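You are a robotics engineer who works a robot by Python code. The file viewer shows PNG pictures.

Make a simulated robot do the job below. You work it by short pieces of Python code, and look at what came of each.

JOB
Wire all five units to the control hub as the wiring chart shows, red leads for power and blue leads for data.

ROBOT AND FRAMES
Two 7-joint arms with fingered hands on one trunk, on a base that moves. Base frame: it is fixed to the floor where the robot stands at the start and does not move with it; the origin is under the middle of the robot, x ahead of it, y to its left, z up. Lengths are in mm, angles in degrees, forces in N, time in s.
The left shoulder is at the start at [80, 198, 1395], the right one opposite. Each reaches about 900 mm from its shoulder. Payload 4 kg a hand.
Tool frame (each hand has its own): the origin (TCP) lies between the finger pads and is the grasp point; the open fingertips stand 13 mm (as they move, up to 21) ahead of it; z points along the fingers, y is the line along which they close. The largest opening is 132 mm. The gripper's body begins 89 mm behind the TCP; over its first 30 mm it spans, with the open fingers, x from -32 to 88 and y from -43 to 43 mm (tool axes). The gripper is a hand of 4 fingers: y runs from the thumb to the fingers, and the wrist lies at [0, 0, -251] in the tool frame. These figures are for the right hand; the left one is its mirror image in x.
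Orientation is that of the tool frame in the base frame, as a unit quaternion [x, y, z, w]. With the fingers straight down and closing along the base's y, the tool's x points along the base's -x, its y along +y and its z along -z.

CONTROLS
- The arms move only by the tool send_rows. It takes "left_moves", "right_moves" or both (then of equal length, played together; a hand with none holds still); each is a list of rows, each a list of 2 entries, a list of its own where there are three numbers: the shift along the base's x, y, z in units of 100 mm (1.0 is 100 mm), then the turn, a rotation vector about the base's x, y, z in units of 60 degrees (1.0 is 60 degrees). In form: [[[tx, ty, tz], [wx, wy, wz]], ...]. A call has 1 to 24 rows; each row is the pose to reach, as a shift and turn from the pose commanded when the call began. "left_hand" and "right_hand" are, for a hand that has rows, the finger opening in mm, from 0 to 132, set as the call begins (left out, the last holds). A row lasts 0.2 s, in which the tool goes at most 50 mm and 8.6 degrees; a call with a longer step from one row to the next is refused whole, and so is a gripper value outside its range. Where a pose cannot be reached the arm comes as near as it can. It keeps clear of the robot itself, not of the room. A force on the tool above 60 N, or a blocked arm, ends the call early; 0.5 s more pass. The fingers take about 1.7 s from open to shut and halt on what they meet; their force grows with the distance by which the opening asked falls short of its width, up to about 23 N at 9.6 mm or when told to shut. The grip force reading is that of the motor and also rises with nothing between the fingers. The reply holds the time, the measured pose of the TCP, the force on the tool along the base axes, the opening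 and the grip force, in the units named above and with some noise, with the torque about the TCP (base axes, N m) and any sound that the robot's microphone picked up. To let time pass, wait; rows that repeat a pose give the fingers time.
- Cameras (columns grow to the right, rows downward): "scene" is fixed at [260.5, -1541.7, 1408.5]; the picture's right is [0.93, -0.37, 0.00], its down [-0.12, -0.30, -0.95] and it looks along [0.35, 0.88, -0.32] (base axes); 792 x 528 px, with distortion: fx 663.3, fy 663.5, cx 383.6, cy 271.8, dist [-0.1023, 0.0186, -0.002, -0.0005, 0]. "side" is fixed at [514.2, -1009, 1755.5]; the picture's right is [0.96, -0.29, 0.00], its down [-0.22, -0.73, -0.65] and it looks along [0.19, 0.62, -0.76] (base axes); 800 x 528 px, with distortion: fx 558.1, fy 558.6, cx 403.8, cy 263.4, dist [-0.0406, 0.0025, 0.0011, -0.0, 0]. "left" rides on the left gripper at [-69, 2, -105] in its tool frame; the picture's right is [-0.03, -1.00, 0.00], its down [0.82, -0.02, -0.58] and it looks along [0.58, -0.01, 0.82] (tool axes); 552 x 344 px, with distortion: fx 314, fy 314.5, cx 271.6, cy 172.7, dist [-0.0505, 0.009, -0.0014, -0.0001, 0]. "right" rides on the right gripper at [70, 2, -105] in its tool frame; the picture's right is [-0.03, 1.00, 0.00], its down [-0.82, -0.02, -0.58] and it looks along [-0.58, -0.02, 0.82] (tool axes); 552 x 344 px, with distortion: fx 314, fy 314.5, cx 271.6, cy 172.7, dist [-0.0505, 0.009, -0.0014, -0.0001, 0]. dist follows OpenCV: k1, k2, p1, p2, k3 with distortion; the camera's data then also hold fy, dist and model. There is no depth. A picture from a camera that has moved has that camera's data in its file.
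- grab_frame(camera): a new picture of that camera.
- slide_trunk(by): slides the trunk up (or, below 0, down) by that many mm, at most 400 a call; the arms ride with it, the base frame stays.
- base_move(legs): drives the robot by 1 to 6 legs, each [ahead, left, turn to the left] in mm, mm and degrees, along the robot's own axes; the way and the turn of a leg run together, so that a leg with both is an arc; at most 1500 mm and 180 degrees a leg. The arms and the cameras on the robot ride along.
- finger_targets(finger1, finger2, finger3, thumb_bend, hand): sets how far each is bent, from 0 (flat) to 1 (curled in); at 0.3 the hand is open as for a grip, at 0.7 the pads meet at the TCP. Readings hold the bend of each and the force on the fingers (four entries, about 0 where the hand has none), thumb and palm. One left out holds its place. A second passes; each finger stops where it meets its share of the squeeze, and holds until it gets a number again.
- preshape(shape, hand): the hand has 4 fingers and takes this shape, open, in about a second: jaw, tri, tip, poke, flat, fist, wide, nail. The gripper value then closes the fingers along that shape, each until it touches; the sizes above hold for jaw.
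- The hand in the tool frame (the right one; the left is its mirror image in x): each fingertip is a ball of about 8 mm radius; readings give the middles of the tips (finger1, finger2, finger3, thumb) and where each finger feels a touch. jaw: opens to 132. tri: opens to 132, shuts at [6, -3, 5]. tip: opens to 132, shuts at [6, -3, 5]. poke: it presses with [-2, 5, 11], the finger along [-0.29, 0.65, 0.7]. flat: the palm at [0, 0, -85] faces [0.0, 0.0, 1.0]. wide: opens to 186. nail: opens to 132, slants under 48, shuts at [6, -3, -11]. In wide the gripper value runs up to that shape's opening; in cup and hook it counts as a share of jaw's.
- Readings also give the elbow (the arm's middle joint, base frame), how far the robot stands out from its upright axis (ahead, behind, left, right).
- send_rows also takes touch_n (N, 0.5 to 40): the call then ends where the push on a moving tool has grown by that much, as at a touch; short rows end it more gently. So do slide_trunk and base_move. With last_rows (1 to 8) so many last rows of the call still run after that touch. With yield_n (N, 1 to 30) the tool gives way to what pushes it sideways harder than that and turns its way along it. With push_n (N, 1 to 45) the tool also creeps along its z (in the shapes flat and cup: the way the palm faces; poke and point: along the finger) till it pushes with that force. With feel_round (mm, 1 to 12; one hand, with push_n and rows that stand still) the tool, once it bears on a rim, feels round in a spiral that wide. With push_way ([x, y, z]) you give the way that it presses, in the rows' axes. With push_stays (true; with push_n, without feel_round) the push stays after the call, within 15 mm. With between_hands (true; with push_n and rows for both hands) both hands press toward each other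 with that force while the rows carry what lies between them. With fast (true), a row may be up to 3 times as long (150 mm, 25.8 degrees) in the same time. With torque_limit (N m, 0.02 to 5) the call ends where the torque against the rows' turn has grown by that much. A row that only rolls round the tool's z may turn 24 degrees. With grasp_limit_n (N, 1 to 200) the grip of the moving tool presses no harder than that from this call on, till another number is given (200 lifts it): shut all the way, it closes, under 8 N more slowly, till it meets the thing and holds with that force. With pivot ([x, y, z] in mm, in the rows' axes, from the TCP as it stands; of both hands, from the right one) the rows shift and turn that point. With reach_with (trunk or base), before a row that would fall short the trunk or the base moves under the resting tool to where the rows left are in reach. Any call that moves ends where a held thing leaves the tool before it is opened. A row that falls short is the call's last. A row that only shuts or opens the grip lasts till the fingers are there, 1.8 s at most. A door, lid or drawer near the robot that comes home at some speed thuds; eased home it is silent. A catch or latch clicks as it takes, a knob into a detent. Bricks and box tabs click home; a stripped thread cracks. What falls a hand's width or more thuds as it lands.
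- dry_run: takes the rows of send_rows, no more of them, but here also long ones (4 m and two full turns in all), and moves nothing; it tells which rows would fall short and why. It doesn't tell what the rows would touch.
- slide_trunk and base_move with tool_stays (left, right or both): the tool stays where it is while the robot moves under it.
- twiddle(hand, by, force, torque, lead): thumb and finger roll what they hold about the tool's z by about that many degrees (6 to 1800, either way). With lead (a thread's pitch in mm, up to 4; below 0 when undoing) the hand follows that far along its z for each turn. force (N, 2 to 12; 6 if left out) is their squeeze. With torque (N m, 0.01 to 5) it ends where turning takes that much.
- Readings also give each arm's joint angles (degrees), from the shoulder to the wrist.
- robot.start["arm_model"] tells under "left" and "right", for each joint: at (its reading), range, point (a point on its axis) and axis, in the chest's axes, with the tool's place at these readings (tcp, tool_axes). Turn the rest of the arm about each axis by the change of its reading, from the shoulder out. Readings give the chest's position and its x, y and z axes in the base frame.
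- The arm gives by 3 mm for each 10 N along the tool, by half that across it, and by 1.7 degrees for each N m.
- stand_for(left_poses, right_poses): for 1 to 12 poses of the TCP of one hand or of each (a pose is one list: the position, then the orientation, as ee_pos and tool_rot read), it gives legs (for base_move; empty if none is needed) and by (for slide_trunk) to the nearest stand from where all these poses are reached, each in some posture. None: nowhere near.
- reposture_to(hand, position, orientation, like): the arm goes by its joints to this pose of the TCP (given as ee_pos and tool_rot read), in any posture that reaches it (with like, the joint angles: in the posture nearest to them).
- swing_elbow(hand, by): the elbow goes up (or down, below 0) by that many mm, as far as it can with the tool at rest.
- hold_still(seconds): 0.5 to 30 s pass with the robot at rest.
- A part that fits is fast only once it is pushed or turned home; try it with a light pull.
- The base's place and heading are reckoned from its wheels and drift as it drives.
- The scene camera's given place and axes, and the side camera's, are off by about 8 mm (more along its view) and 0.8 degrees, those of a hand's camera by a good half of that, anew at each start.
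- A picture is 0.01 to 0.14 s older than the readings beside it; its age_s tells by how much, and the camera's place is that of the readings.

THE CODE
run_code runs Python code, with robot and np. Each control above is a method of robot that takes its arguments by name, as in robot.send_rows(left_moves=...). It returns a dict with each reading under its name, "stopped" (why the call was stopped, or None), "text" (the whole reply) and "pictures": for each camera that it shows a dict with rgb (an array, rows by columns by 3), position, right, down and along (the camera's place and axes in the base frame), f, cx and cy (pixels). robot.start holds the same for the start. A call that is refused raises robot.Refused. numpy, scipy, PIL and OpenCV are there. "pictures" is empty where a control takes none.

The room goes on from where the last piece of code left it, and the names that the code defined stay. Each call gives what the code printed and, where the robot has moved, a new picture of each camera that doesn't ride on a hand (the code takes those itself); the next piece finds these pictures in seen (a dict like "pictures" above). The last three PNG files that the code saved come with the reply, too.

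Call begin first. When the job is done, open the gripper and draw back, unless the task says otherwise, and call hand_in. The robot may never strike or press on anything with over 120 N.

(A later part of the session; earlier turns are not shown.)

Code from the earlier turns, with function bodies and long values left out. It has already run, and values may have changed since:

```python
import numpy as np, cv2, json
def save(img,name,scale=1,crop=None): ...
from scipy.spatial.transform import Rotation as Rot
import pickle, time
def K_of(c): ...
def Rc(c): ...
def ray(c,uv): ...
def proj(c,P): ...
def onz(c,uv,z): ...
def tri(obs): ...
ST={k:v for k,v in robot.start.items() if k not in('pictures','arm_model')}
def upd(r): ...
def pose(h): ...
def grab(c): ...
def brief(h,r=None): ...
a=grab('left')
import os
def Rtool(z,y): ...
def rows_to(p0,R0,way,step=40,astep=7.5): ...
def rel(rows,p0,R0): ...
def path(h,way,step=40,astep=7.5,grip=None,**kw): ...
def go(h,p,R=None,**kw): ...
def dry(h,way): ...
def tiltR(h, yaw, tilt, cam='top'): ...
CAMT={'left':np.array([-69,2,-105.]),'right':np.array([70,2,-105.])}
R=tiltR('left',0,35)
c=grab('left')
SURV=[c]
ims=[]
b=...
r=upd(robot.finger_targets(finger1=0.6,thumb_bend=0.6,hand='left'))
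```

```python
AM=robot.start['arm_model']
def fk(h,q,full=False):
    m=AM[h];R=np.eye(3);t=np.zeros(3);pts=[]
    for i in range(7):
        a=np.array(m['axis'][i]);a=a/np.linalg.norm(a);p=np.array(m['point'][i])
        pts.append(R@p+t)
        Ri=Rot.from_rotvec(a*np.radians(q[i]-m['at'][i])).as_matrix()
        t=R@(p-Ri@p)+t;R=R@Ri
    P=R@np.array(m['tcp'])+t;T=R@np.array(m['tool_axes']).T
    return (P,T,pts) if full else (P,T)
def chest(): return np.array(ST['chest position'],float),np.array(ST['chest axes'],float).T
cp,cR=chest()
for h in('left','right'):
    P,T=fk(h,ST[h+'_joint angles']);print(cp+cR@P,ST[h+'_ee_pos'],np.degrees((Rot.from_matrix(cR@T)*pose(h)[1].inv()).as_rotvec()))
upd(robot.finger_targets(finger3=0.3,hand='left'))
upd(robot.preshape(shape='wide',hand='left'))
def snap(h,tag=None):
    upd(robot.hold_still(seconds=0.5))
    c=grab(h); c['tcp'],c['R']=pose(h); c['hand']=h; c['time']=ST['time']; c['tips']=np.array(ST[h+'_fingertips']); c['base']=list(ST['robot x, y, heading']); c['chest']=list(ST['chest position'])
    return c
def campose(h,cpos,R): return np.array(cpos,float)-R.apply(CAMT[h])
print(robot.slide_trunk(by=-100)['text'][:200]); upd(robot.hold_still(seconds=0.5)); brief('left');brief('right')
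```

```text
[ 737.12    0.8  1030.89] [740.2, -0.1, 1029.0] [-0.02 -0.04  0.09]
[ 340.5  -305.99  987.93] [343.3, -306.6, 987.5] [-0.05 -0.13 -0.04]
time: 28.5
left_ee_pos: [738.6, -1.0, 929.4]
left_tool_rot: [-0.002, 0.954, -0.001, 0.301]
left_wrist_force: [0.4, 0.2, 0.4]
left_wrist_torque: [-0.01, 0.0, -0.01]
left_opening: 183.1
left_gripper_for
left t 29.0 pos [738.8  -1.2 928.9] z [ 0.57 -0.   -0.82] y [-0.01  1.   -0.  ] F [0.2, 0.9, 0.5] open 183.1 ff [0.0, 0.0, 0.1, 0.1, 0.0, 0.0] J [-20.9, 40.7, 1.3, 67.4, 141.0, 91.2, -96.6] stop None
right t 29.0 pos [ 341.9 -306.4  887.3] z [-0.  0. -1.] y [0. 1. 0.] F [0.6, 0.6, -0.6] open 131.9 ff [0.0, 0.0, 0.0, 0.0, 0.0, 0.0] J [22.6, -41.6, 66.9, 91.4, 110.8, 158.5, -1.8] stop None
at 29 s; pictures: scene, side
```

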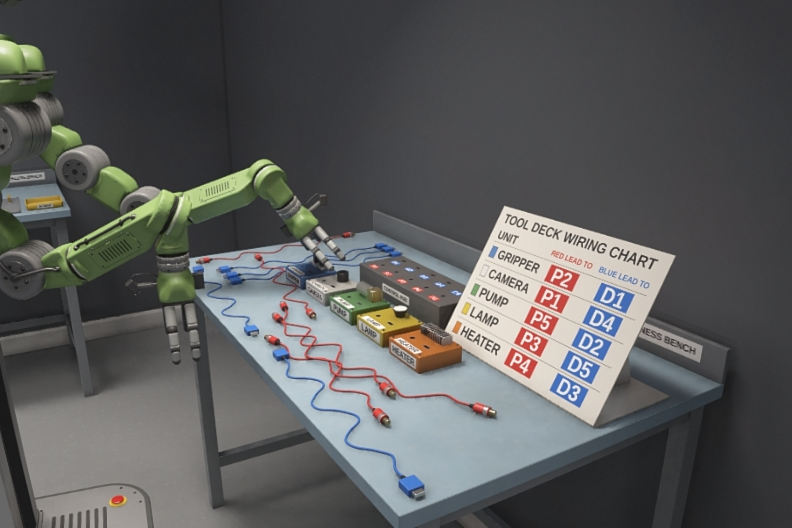

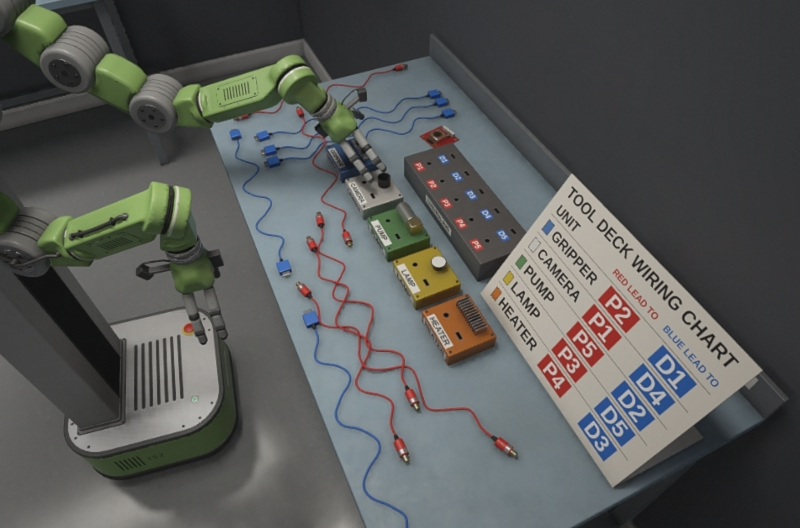

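```python
c=snap('left'); SURV.append(c)
go('left',[700,100,1040]); go('right',[360,-330,1030]); 
r=upd(robot.base_move(legs=[[170,-100,0]])); print(r['text'])
save(c,'l.png',2)
```

```text
short by 144.3816470331323
4.3, 5.1], [-17.8, -74.5, 4.8], [17.9, -73.6, 4.6]]
right_joint angles: [22.6, -42.0, 67.5, 91.2, 110.5, 158.9, -2.1]
right_elbow: [74.0, -196.1, 1036.2]
right hand out of reach, approached as far as the arm can: row 1 (row 1: the arm would meet the robot's body; short by 35.0 mm and 0.0 degrees)
right joints allow a turn about the tool's z of: [170.0, 0.0]
trunk travel left (down, up): [-705.0, 135.0]
robot x, y, heading: [-2.9, -3.3, -0.0]
stands out: [723.0, 275.0, 277.0, 389.0]
chest position: [2.9, -0.1, 1296.7]
chest axes: [[1.0, 0.0, -0.0021], [0.0, 1.0, 0.0005], [0.0021, -0.0005, 1.0]]
time: 34.0
left_ee_pos: [878.3, -4.4, 1037.6]
left_tool_rot: [-0.001, 0.954, -0.002, 0.299]
left_wrist_force: [-1.2, 0.3, -0.7]
left_wrist_torque: [0.01, -0.04, 0.0]
left_opening: 183.1
left_gripper_force: 0.1
left_shape: wide
left_bend: [0.04, 0.05, 0.02, 0.0]
left_finger forces: [0.0, 0.0, 0.1, 0.0, 0.0, 0.1]
left_fingertips: [[-17.9, 99.6, -11.3], [17.6, 100.1, -10.9], [17.1, -102.2, -12.8], [-17.6, -99.2, -14.3]]
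left_joint angles: [-11.4, 31.2, 16.4, 84.7, 132.2, 120.9, -122.6]
left_elbow: [486.1, 46.8, 1068.7]
right_ee_pos: [517.3, -408.5, 887.2]
right_tool_rot: [0.0, 1.0, 0.001, -0.002]
right_wrist_force: [0.5, 0.0, 0.1]
right_wrist_torque: [0.0, 0.0, -0.01]
right_opening: 131.9
right_gripper_force: 0.1
right_shape: jaw
right_bend: [0.3, 0.3, 0.3, 0.3]
right_finger forces: [0.0, 0.0, 0.1, 0.0, 0.0, 0.1]
right_fingertips: [[17.4, 74.4, 4.9], [-18.1, 74.3, 5.1], [-17.8, -74.5, 4.8], [17.9, -73.6, 4.6]]
right_joint angles: [22.6, -41.9, 67.5, 91.1, 110.5, 158.9, -2.1]
right_elbow: [245.8, -298.0, 1038.2]
trunk travel left (down, up): [-706.0, 134.0]
robot x, y, heading: [174.5, -100.4, -0.1]
stands out: [725.0, 275.0, 276.0, 389.0]
chest position: [178.8, -104.0, 1296.4]
chest axes: [[1.0, -0.0005, -0.0035], [0.0005, 1.0, 0.0014], [0.0035, -0.0014, 1.0]]
at 34 s; pictures: scene, side, l.png
```

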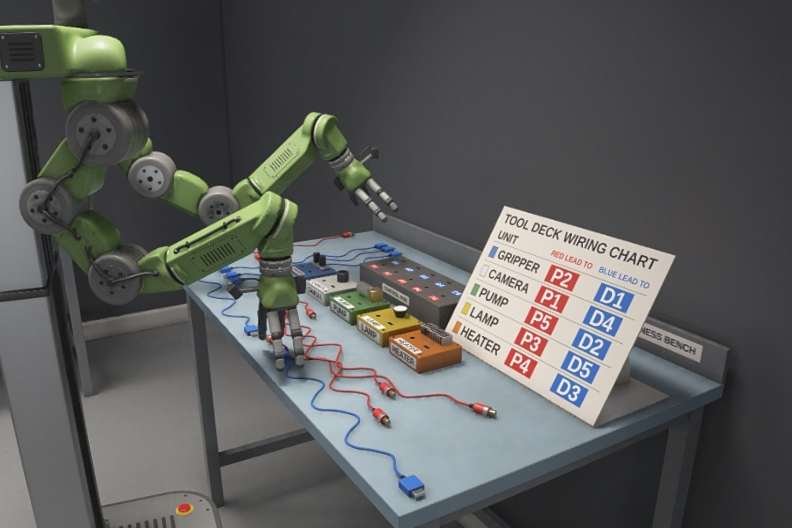

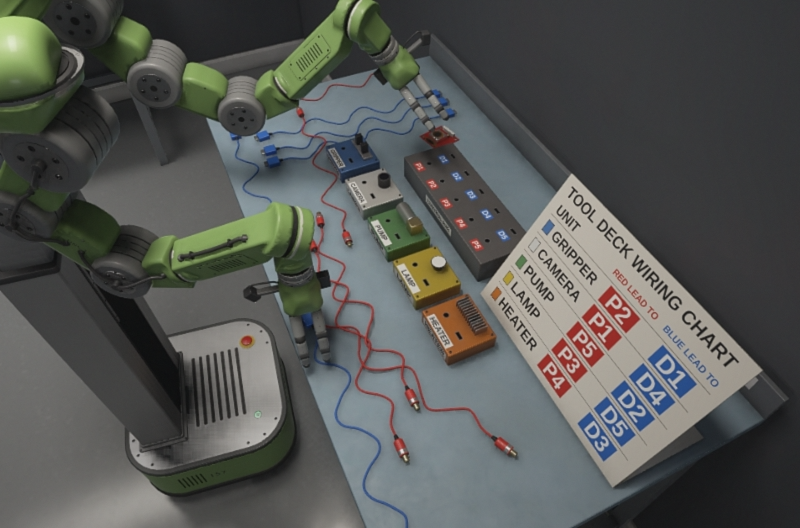

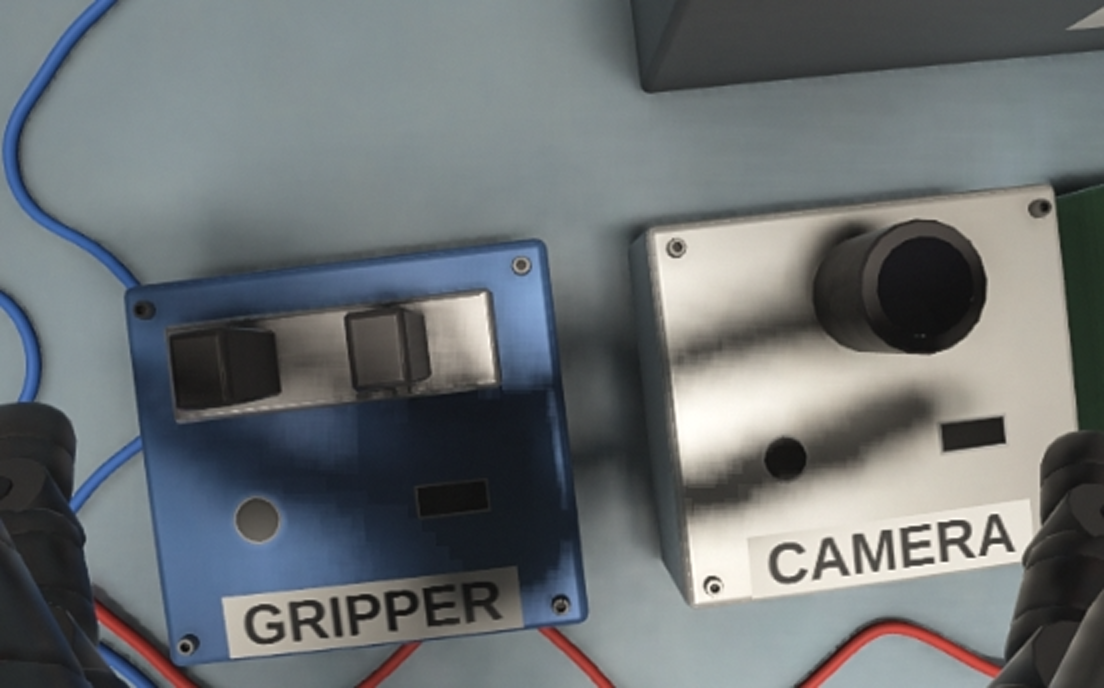

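```python
from scipy.optimize import least_squares
class Halt(Exception): pass
def path(h,way,step=40,astep=7.5,grip=None,soft=False,**kw):
    p0,R0=pose(h); rows=rows_to(p0,R0,way,step,astep)
    while rows:
        n=24
        for i,(p,R) in enumerate(rows[:24]):
            if (R*R0.inv()).magnitude()>np.radians(150): n=i;break
        ch,rows=rows[:n],rows[n:]
        a={h+'_moves':rel(ch,p0,R0)}
        if grip is not None: a[h+'_hand']=grip; grip=None
        r=upd(robot.send_rows(**a,**kw))
        if r['stopped']:
            if soft: return r
            brief(h); raise Halt('STOP '+str(r['stopped']))
        p0,R0=ch[-1]
        e=np.linalg.norm(pose(h)[0]-p0); ea=np.degrees((pose(h)[1]*R0.inv()).magnitude())
        if (e>8 or ea>4) and not soft:
            brief(h); print([l for l in r['text'].split('\n') if 'reach' in l or 'short' in l]); raise Halt('short by %.1f mm %.1f deg'%(e,ea))
    return r
rng=np.random.default_rng(0)
def ik(h,p,R,q0,cp=None,cR=None,w=0.02):
    if cp is None: cp,cR=chest()
    lo,hi=np.array(AM[h]['range']).T; pt=cR.T@(np.array(p)-cp); Rt=cR.T@R.as_matrix()
    q0=np.clip(q0,lo+1e-3,hi-1e-3)
    def f(q):
        P,T=fk(h,q); return np.r_[P-pt,200*Rot.from_matrix(T@Rt.T).as_rotvec(),w*(q-q0)]
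    s=least_squares(f,q0,bounds=(lo,hi),max_nfev=60)
    return s.x,np.linalg.norm(s.fun[:6])
def iks(h,p,R,cp=None,cR=None):
    out=[]
    for j5,j6 in[(120,100),(-120,-100),(-60,100),(60,-100)]:
        for j7 in(-100,100):
            q,e=ik(h,p,R,np.array([0,15,30,70,j5,j6,j7.__float__()]),cp,cR)
            if e<2 and not any(np.abs(q-o)[4:].max()<25 for o in out): out.append(q)
    return [np.round(o) for o in out]
t=time.time()
for h,y in(('right',-250),('left',0)):
  for yaw,tl,cam in[(0,40,'top'),(0,50,'low'),(90,50,'low'),(-90,50,'low'),(90,60,'top'),(-90,60,'top'),(0,0,'top')]:
    print(h,yaw,tl,cam,iks(h,[720,y,900],tiltR(h,yaw,tl,cam)))
print(time.time()-t)
```

```text
right 0 40 top [array([  -9.,  -18.,   31.,  105.,  146.,   94., -110.]), array([ -9., -26.,  44.,  96.,  20., -90., 125.])]
right 0 50 low [array([-10., -18.,  17., 115., 149.,  77.,  79.]), array([-11., -29.,  36., 103.,  11., -72., -59.])]
right 90 50 low [array([  17.,   12.,   33.,   56.,  107., -142., -127.])]
right -90 50 low [array([-28.,  20.,  34.,  40.,  69., 151., 132.]), array([ -28.,   47.,  -26.,   80.,   24., -164.,   84.])]
right 90 60 top [array([  20.,   11.,   65.,    2.,  100., -125.,   23.]), array([  20.,   17.,   23.,   55.,  116., -142.,   51.])]
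right -90 60 top [array([-30.,  28.,  22.,  39.,  59., 154., -48.]), array([ -30.,   25.,   36.,   22.,    5., -146.,  -99.])]
right 0 0 top [array([  -6.,    2.,   59.,   50.,  123.,  144., -141.]), array([  -6.,   -4.,   83.,   21.,   44., -125.,  140.])]
left 0 40 top [array([ -17.,  -16.,   31.,  103.,  140.,   95., -103.]), array([-17., -24.,  45.,  94.,  15., -91., 133.])]
left 0 50 low [array([-19., -15.,  16., 114., 142.,  79.,  86.]), array([-19., -27.,  37., 101.,   4., -75., -49.])]
left 90 50 low [array([-32.,  28.,  31.,  33.,  70., 153., 136.]), array([ -32.,   28.,   50.,    3.,    8., -136.,   80.])]
left -90 50 low [array([  12.,   10.,   31.,   61.,  103., -137., -126.])]
left 90 60 top [array([-34.,  38.,  16.,  31.,  61., 155., -42.]), array([ -34.,   37.,   30.,   10.,    7., -144.,  -93.])]
left -90 60 top [array([  15.,    5.,   66.,   11., -164.,  122.,  123.]), array([  15.,    5.,   66.,   10.,  100., -122.,   27.])]
left 0 0 top [array([ -12.,    4.,   56.,   51.,  123.,  144., -135.]), array([ -12.,   -2.,   82.,   19.,   43., -124.,  145.])]
9.890377521514893
at 34 s; pictures: none, as the robot has not moved
```

```python
go('right',[600,-400,900]); go('right',[680,-400,1020],tiltR('right',0,25,'low')); brief('right')
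R=tiltR('right',0,35,'top')
q,e=ik('right',[740,-350,1040],R,np.array([-9,-10,31,95,146,94,-110.])); print(q,e)
r=upd(robot.reposture_to(hand='right',position=[740,-350,1040],orientation=R.as_quat().tolist(),like=q.tolist())); brief('right')
upd(robot.preshape(shape='wide',hand='right'))
a=snap('right'); b=snap('left'); save(a,'r.png',2); save(b,'l.png',2)
CAL=[a,b]
```

```text
right t 36.6 pos [ 676.5 -400.8 1021. ] z [ 0.43 -0.   -0.9 ] y [ 0.  1. -0.] F [0.3, -0.9, -0.2] open 131.9 ff [0.0, 0.1, 0.1, 0.0, 0.0, 0.0] J [17.6, -21.6, 68.6, 87.7, 132.2, 142.2, 21.1] stop None
[   8.36  -11.86   57.31   91.31  139.44  127.63 -141.33] 0.015197567536350744
right t 39.8 pos [ 740.7 -350.2 1040.4] z [ 0.57 -0.01 -0.82] y [-0.   -1.    0.01] F [-0.4, 0.5, -0.1] open 131.9 ff [0.0, 0.0, 0.0, 0.0, 0.0, 0.0] J [8.1, -14.9, 64.1, 87.4, 139.2, 127.3, -141.1] stop None
at 42 s; pictures: scene, side, r.png, l.png
```

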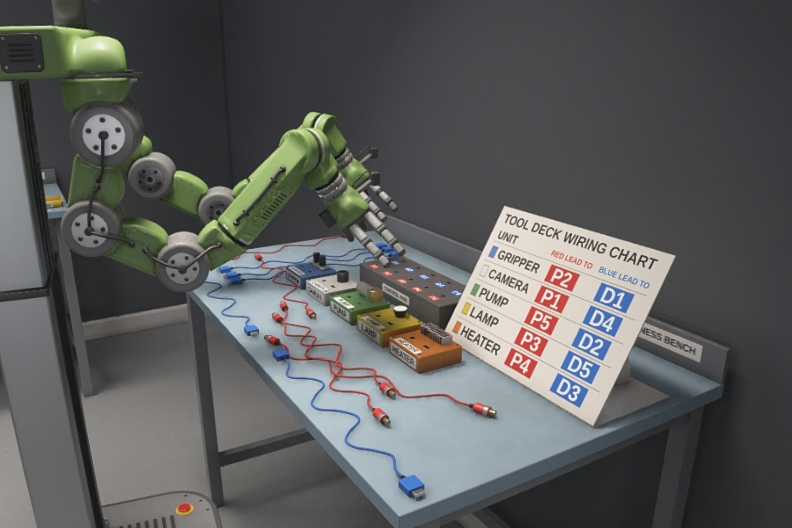

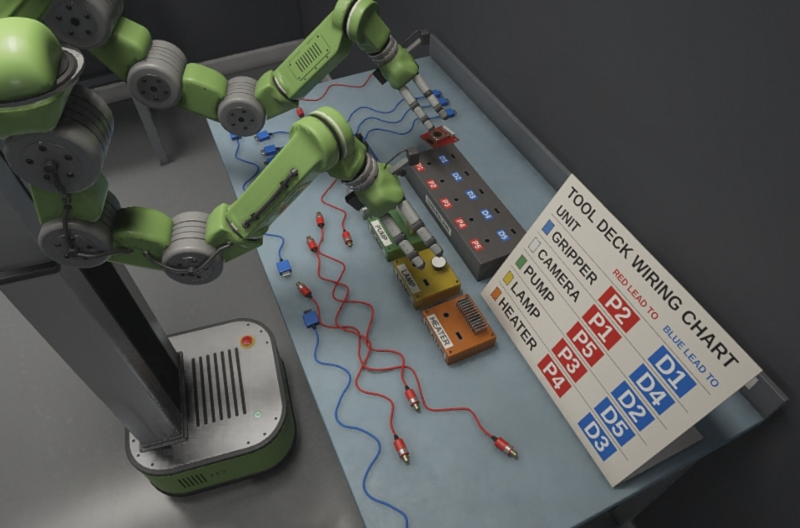

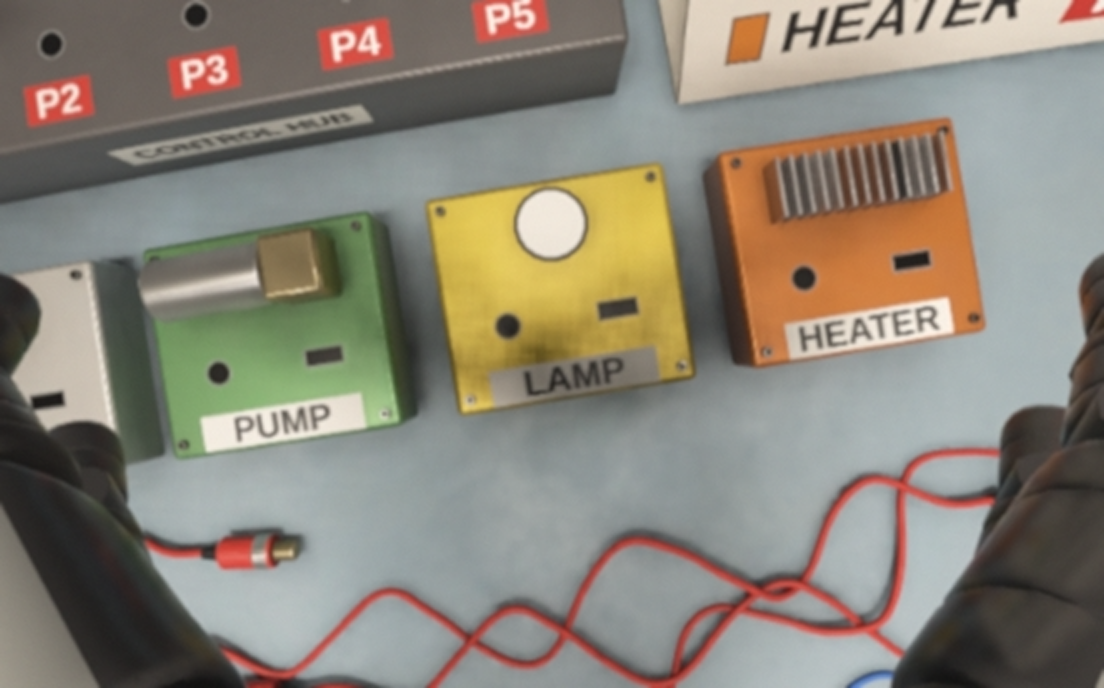

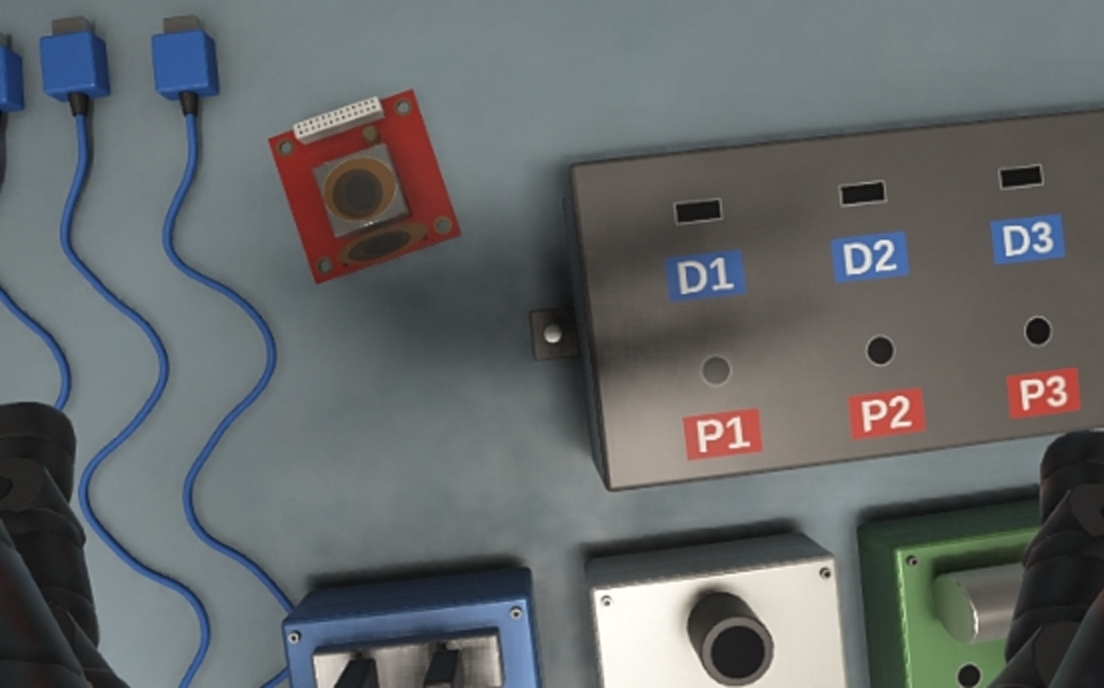

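```python
go('right',[720,-600,1030],tiltR('right',-15,35,'top')); CAL.append(snap('right'))
L=[([880,-150,1000],0,35),([860,-80,990],-30,50),([800,-120,1000],-30,25),([760,-150,980],-10,45),([760,0,980],0,50),([780,40,990],25,30),([860,0,990],20,55),([830,-40,990],0,15),([740,60,970],-35,40)]
for p,yaw,tl in L:
    try:
        go('left',p,tiltR('left',yaw,tl,'top')); CAL.append(snap('left')); print(p,ST['left_elbow'],ST['left_joint angles'])
    except Halt as e: print(p,e); break
def sheet(cs,name,cols=3,scale=1):
    ims=[c['rgb'] if isinstance(c,dict) else c for c in cs]
    while len(ims)%cols: ims.append(np.zeros_like(ims[0]))
    save(np.vstack([np.hstack(ims[i:i+cols]) for i in range(0,len(ims),cols)]),name,scale)
sheet(CAL[2:],'l.png')
```

```text
[880, -150, 1000] [482.5, -19.2, 1077.7] [-26.8, 39.3, 9.4, 72.3, 130.7, 107.9, -101.5]
[860, -80, 990] [429.5, 57.3, 1006.1] [-12.1, 20.6, 11.5, 94.0, 163.5, 93.8, -130.2]
[800, -120, 1000] [468.8, 17.7, 1053.8] [-19.6, 27.0, 21.6, 83.0, 133.8, 135.6, -149.0]
[760, -150, 980] [367.5, 20.5, 987.5] [-32.6, 10.5, 15.5, 104.9, 130.3, 107.1, -107.2]
[760, 0, 980] [326.4, 74.7, 970.6] [-17.2, -1.6, 16.6, 116.8, 136.0, 100.2, -108.1]
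[780, 40, 990] [428.9, 49.5, 1022.0] [-14.6, 14.4, 26.8, 92.9, 106.3, 139.9, -114.9]
[860, 0, 990] [407.8, 36.1, 999.3] [-22.1, 17.7, 11.8, 93.6, 117.8, 93.9, -83.1]
[830, -40, 990] [504.1, 28.8, 1084.4] [-14.9, 35.4, 21.6, 68.6, 118.4, 144.4, -134.2]
[740, 60, 970] [362.9, 114.2, 979.8] [9.6, 1.4, 24.5, 108.0, 162.4, 127.0, -166.5]
at 62 s; pictures: scene, side, l.png
```

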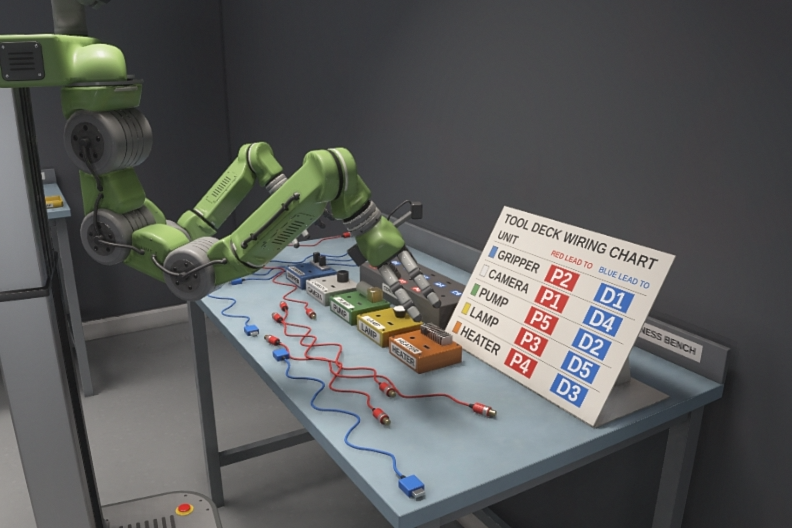

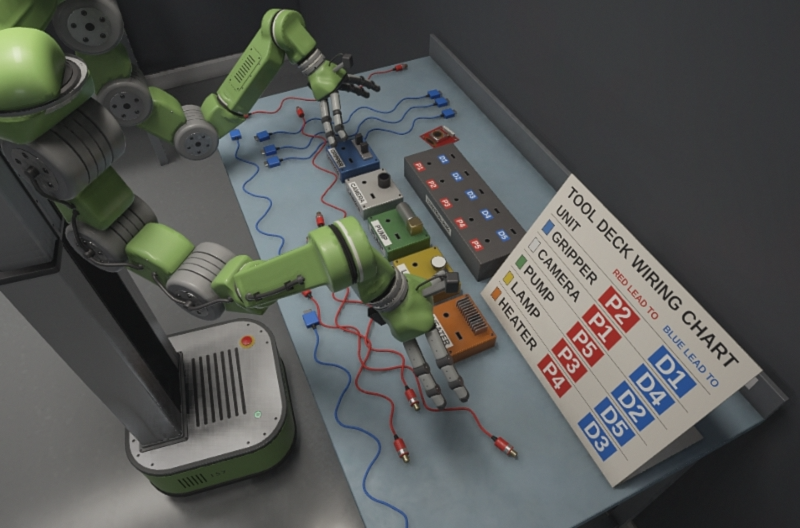

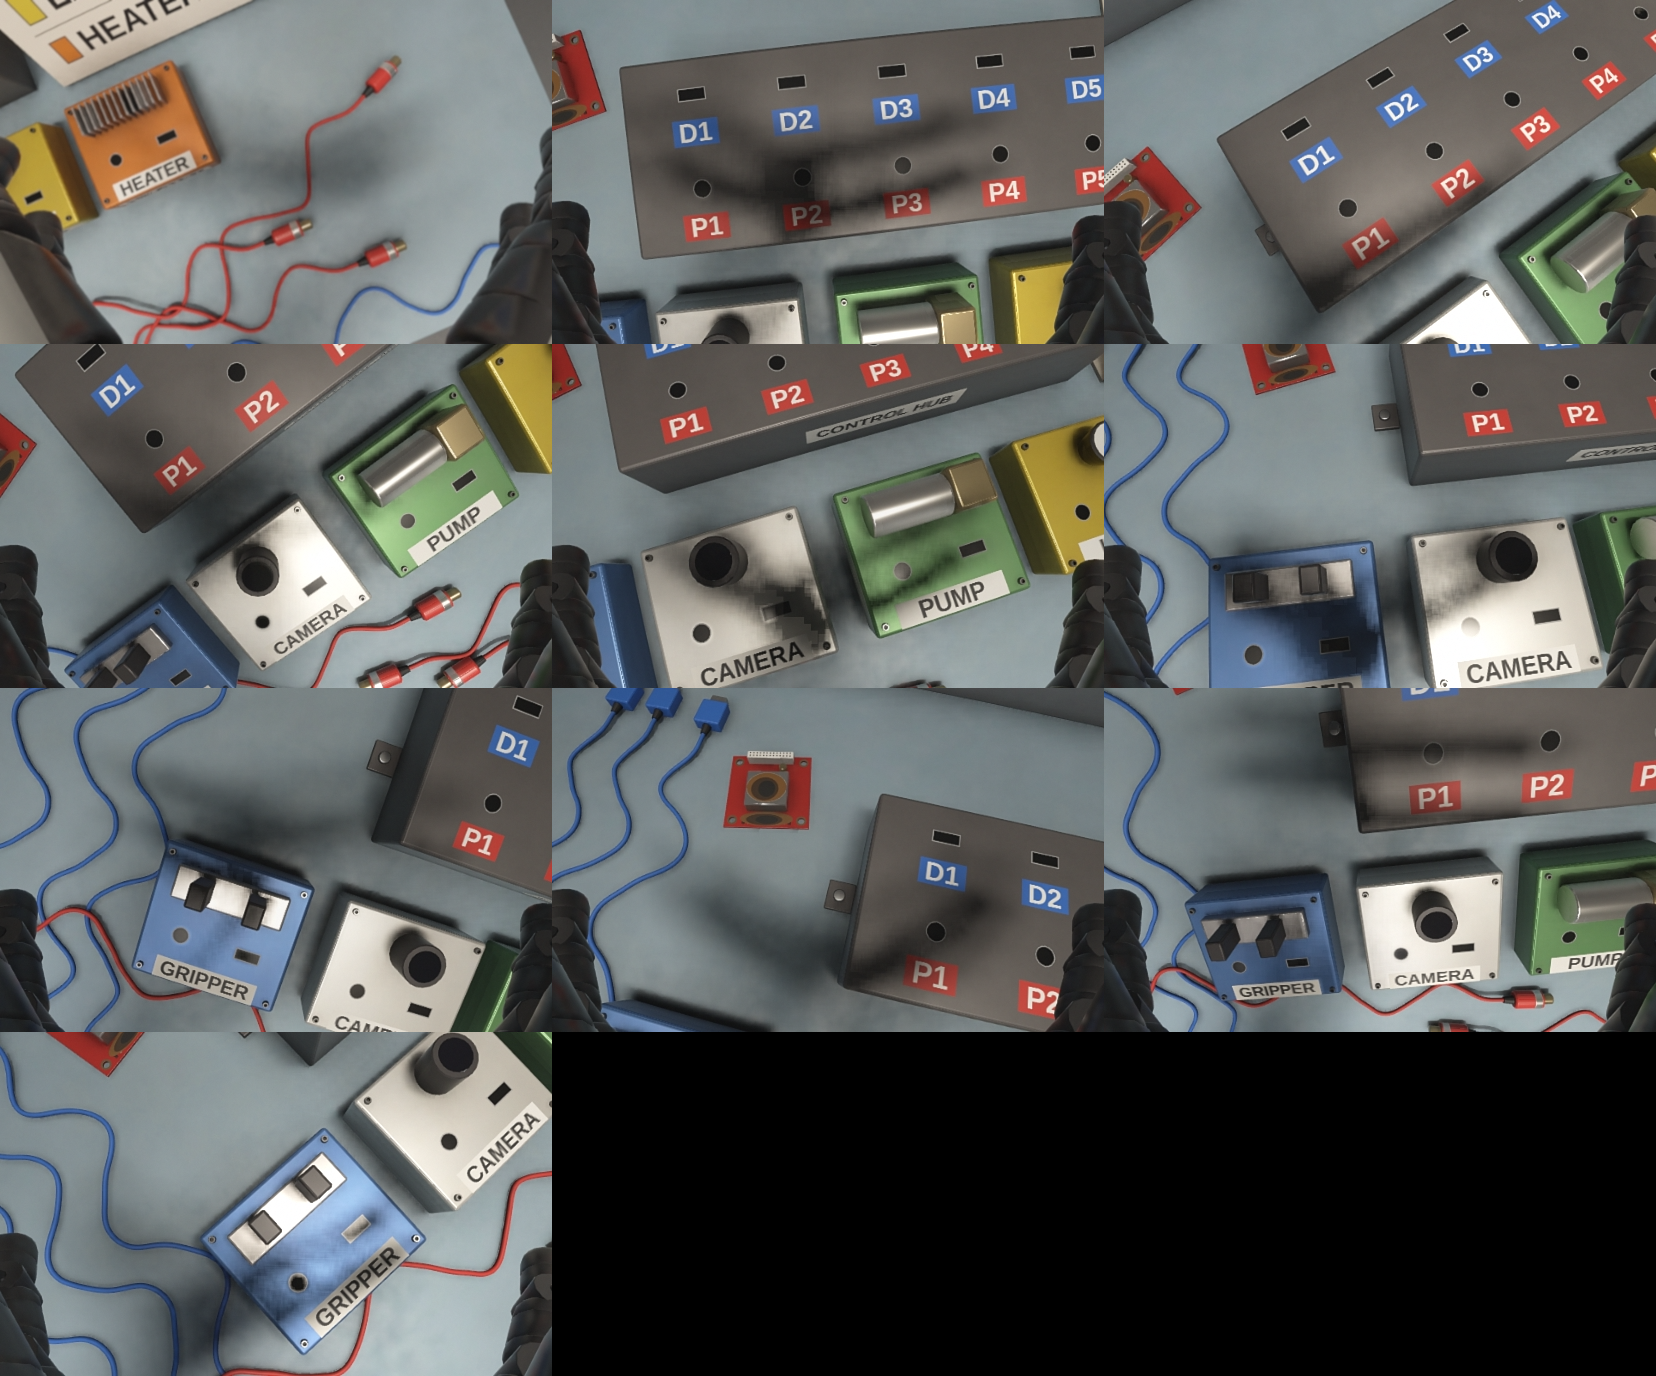

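```python
go('left',[740,200,1000],tiltR('left',0,35,'top'))
L=[([740,-400,980],0,45),([780,-330,990],25,30),([840,-230,990],20,50),([880,-180,990],0,35),([800,-250,990],-10,15),([740,-300,970],-25,45),([760,-200,970],10,55),([720,-420,950],30,45)]
for p,yaw,tl in L:
    try:
        go('right',p,tiltR('right',yaw,tl,'top')); CAL.append(snap('right')); print(p,ST['right_elbow'],ST['right_joint angles'])
    except Halt as e: print(p,e); break
sheet(CAL[12:],'r.png')
print(tri([(CAL[3],(150,188)),(CAL[4],(243,208)),(CAL[5],(154,95)),(CAL[7],(375,45)),(CAL[9],(384,243))]))
print(tri([(CAL[5],(262,278)),(CAL[6],(149,289)),(CAL[8],(357,303)),(CAL[11],(449,110))]))
```

```text
[740, -400, 980] [311.0, -316.1, 1003.4] [18.3, -20.3, 52.1, 95.9, 161.1, 101.8, -136.2]
[780, -330, 990] [403.7, -329.7, 1052.2] [11.5, -2.9, 59.4, 70.3, 152.9, 126.5, -163.5]
[840, -230, 990] [395.8, -298.5, 988.7] [-0.7, 6.8, 27.0, 95.7, 164.9, 97.9, -135.1]
[880, -180, 990] [475.3, -245.0, 1047.0] [-14.0, 25.1, 26.7, 74.1, 135.3, 111.7, -115.1]
[800, -250, 990] [471.1, -271.8, 1075.2] [-7.1, 18.7, 45.3, 64.4, 112.8, 151.0, -137.8]
[740, -300, 970] [330.7, -283.9, 973.1] [-13.1, -7.8, 32.7, 107.4, 116.0, 114.6, -100.8]
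[760, -200, 970] [297.7, -289.7, 952.1] [-11.6, -11.0, 25.5, 113.5, 153.5, 86.7, -113.9]
right t 79.2 pos [ 750.1 -253.2  965.5] z [ 0.77  0.2  -0.61] y [ 0.26 -0.97  0.  ] F [-0.5, -0.2, 0.5] open 185.2 ff [0.1, 0.1, 0.0, 0.0, 0.1, 0.1] J [1.1, -10.5, 23.3, 116.4, 165.1, 93.1, -130.7] stop None
['right hand out of reach, approached as far as the arm can: row 2 (row 2: joint 5 at its end (1 is at the shoulder); short by 19.0 mm and 2.0 degrees)']
[720, -420, 950] short by 170.2 mm 16.8 deg
(array([862.46, -71.34, 921.31]), [2.02, 4.46, 2.81, 0.94, 2.17])
(array([709.58, -63.35, 895.87]), [1.32, 1.24, 2.79, 2.19])
at 79 s; pictures: scene, side, r.png
```

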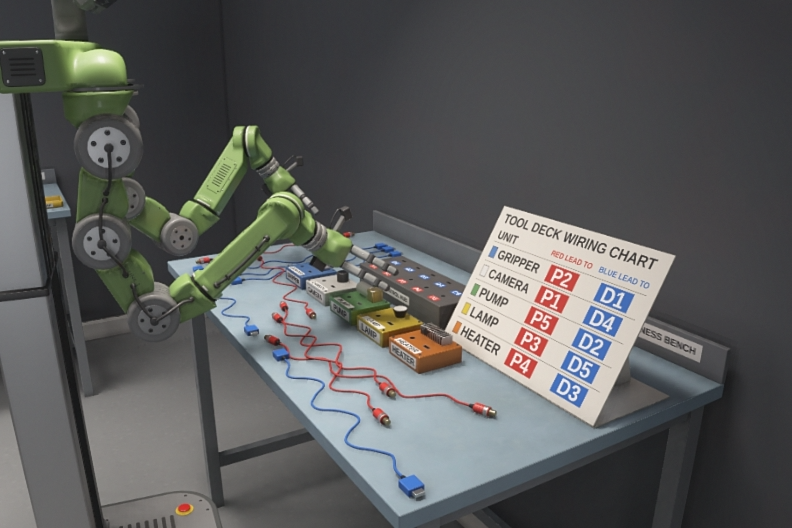

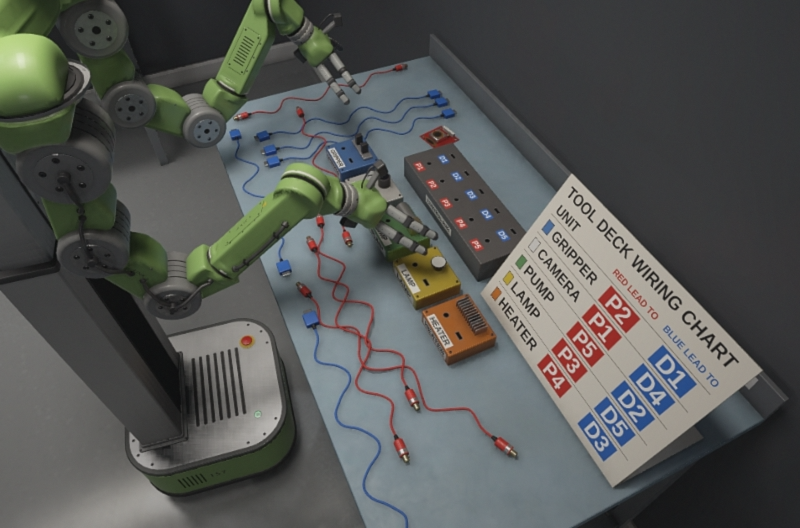

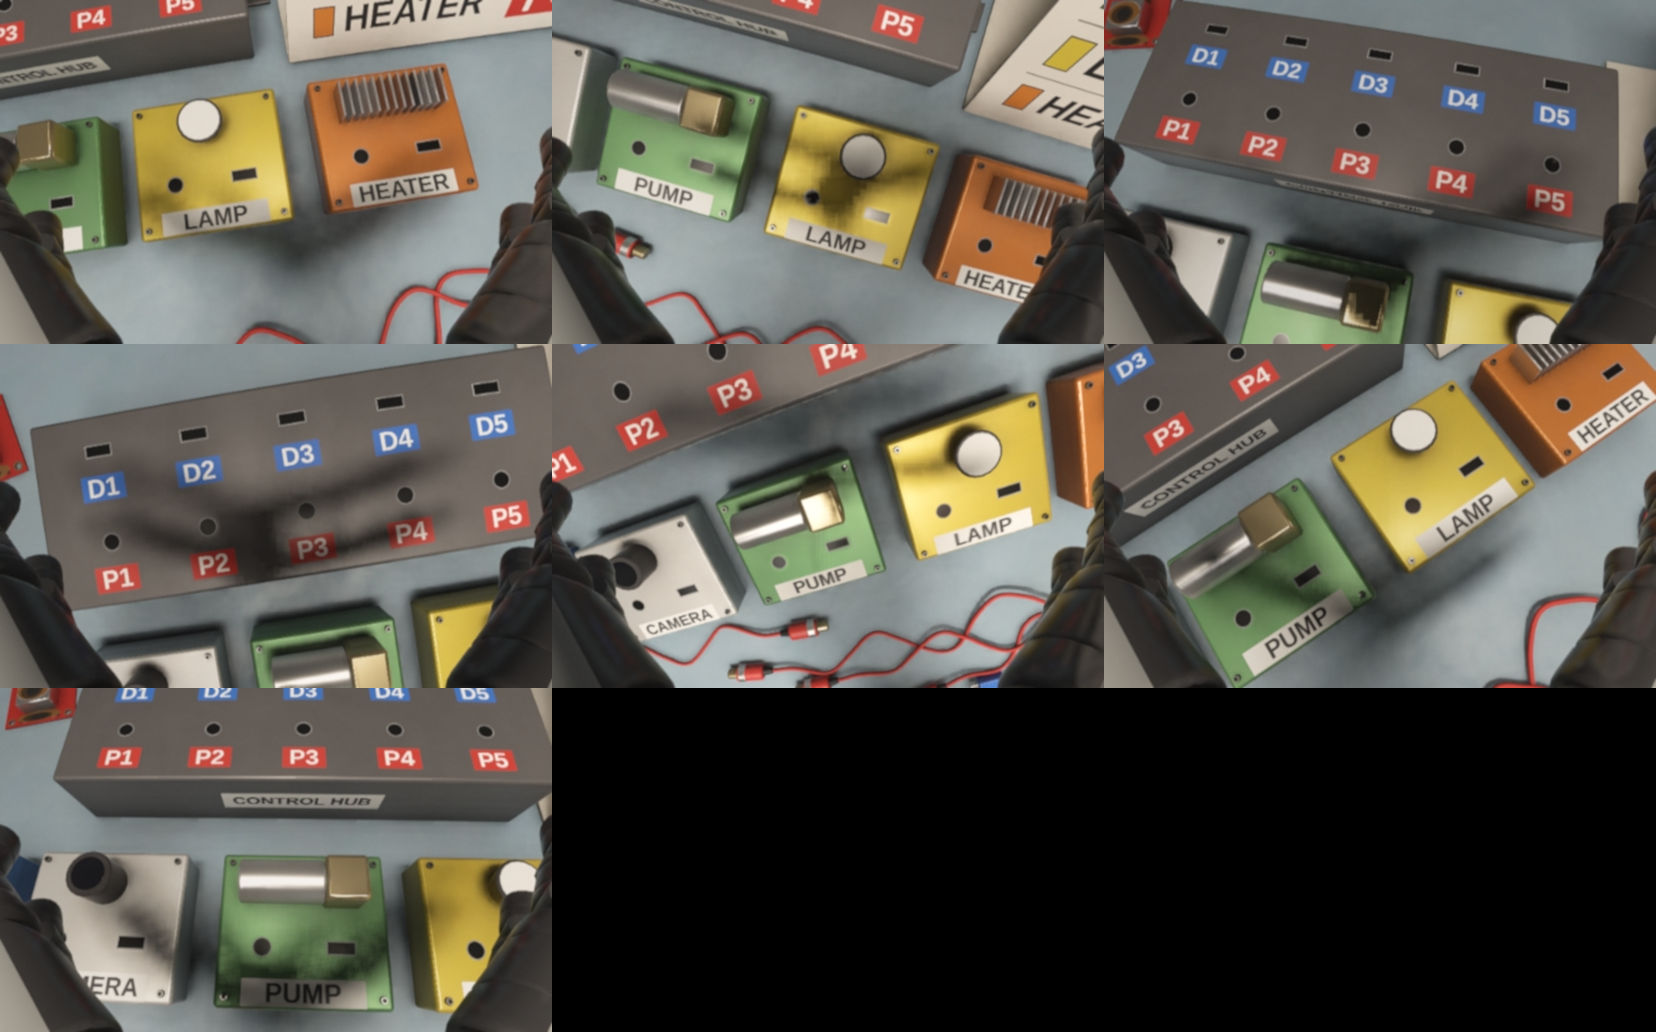

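```python
go('right',[740,-300,1020],tiltR('right',0,40,'top'))
LM={}
for i,uv in enumerate([(139,94),(239,82),(340,71),(437,61),(530,52)]): LM['D%d'%(i+1)]=onz(CAL[3],uv,921)
for i,uv in enumerate([(150,188),(250,177),(351,165),(448,153),(540,143)]): LM['P%d'%(i+1)]=onz(CAL[3],uv,921)
for n,uv in dict(Gp=(149,311),Gd=(231,301),Cp=(366,283),Cd=(442,272)).items(): LM[n]=onz(CAL[7],uv,896)
for n,uv in dict(Up=(109,186),Ud=(162,178),Lp=(254,163),Ld=(309,154),Hp=(402,139),Hd=(456,130)).items(): LM[n]=onz(CAL[0],uv,896)
for k,v in LM.items(): print(k,v)
def ortho(c,P,half,res,ang=0,z=None,hy=None):
    # top view about P; picture up = heading ang, picture right = -y side
    hy=half if hy is None else hy
    a=np.radians(ang);ex=np.array([np.cos(a),np.sin(a),0]);ey=np.array([-np.sin(a),np.cos(a),0])
    u=np.arange(-hy,hy+1e-6,res);v=np.arange(-half,half+1e-6,res);U,V=np.meshgrid(u,v)
    W=np.array(P)+(-V)[...,None]*ex+(-U)[...,None]*ey
    q=(W-c['position'])@Rc(c); x=q[...,0]/q[...,2];y=q[...,1]/q[...,2];r2=x*x+y*y;k1,k2,p1,p2,_=c['dist']
    d=1+k1*r2+k2*r2*r2; xd=x*d+2*p1*x*y+p2*(r2+2*x*x); yd=y*d+p1*(r2+2*y*y)+2*p2*x*y
    mx=(c['f']*xd+c['cx']).astype(np.float32);my=(c['fy']*yd+c['cy']).astype(np.float32)
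    mx[(q[...,2]<=0)|(r2>2)]=-100
    return cv2.remap(c['rgb'],mx,my,cv2.INTER_CUBIC,borderMode=cv2.BORDER_CONSTANT),W
ang=np.degrees(np.arctan2(*(LM['P1']-LM['P5'])[[0,1]]*[-1,1]));print(ang)
ims=[ortho(CAL[i],LM[n],20,0.1,ang)[0] for i,n in[(3,'P2'),(3,'D2'),(7,'Gp'),(7,'Cd'),(15,'P4'),(15,'D3')]]
sheet(ims,'l.png')
```

```text
D1 [925.17 -64.18 921.  ]
D2 [ 934.35 -129.54  921.  ]
D3 [ 943.49 -195.82  921.  ]
D4 [ 952.71 -261.63  921.  ]
D5 [ 962.   -328.24  921.  ]
P1 [863.9  -72.75 921.  ]
P2 [ 872.51 -138.05  921.  ]
P3 [ 881.75 -204.33  921.  ]
P4 [ 891.19 -270.25  921.  ]
P5 [ 899.64 -336.42  921.  ]
Gp [689.6   70.08 896.  ]
Gd [696.43  20.18 896.  ]
Cp [707.72 -63.95 896.  ]
Cd [ 714.32 -113.91  896.  ]
Up [ 725.84 -205.39  896.  ]
Ud [ 731.83 -253.07  896.  ]
Lp [ 742.9  -333.61  896.  ]
Ld [ 749.47 -381.13  896.  ]
Hp [ 760.47 -461.88  896.  ]
Hd [ 767.24 -509.69  896.  ]
7.719326395047512
at 80 s; pictures: scene, side, l.png
```

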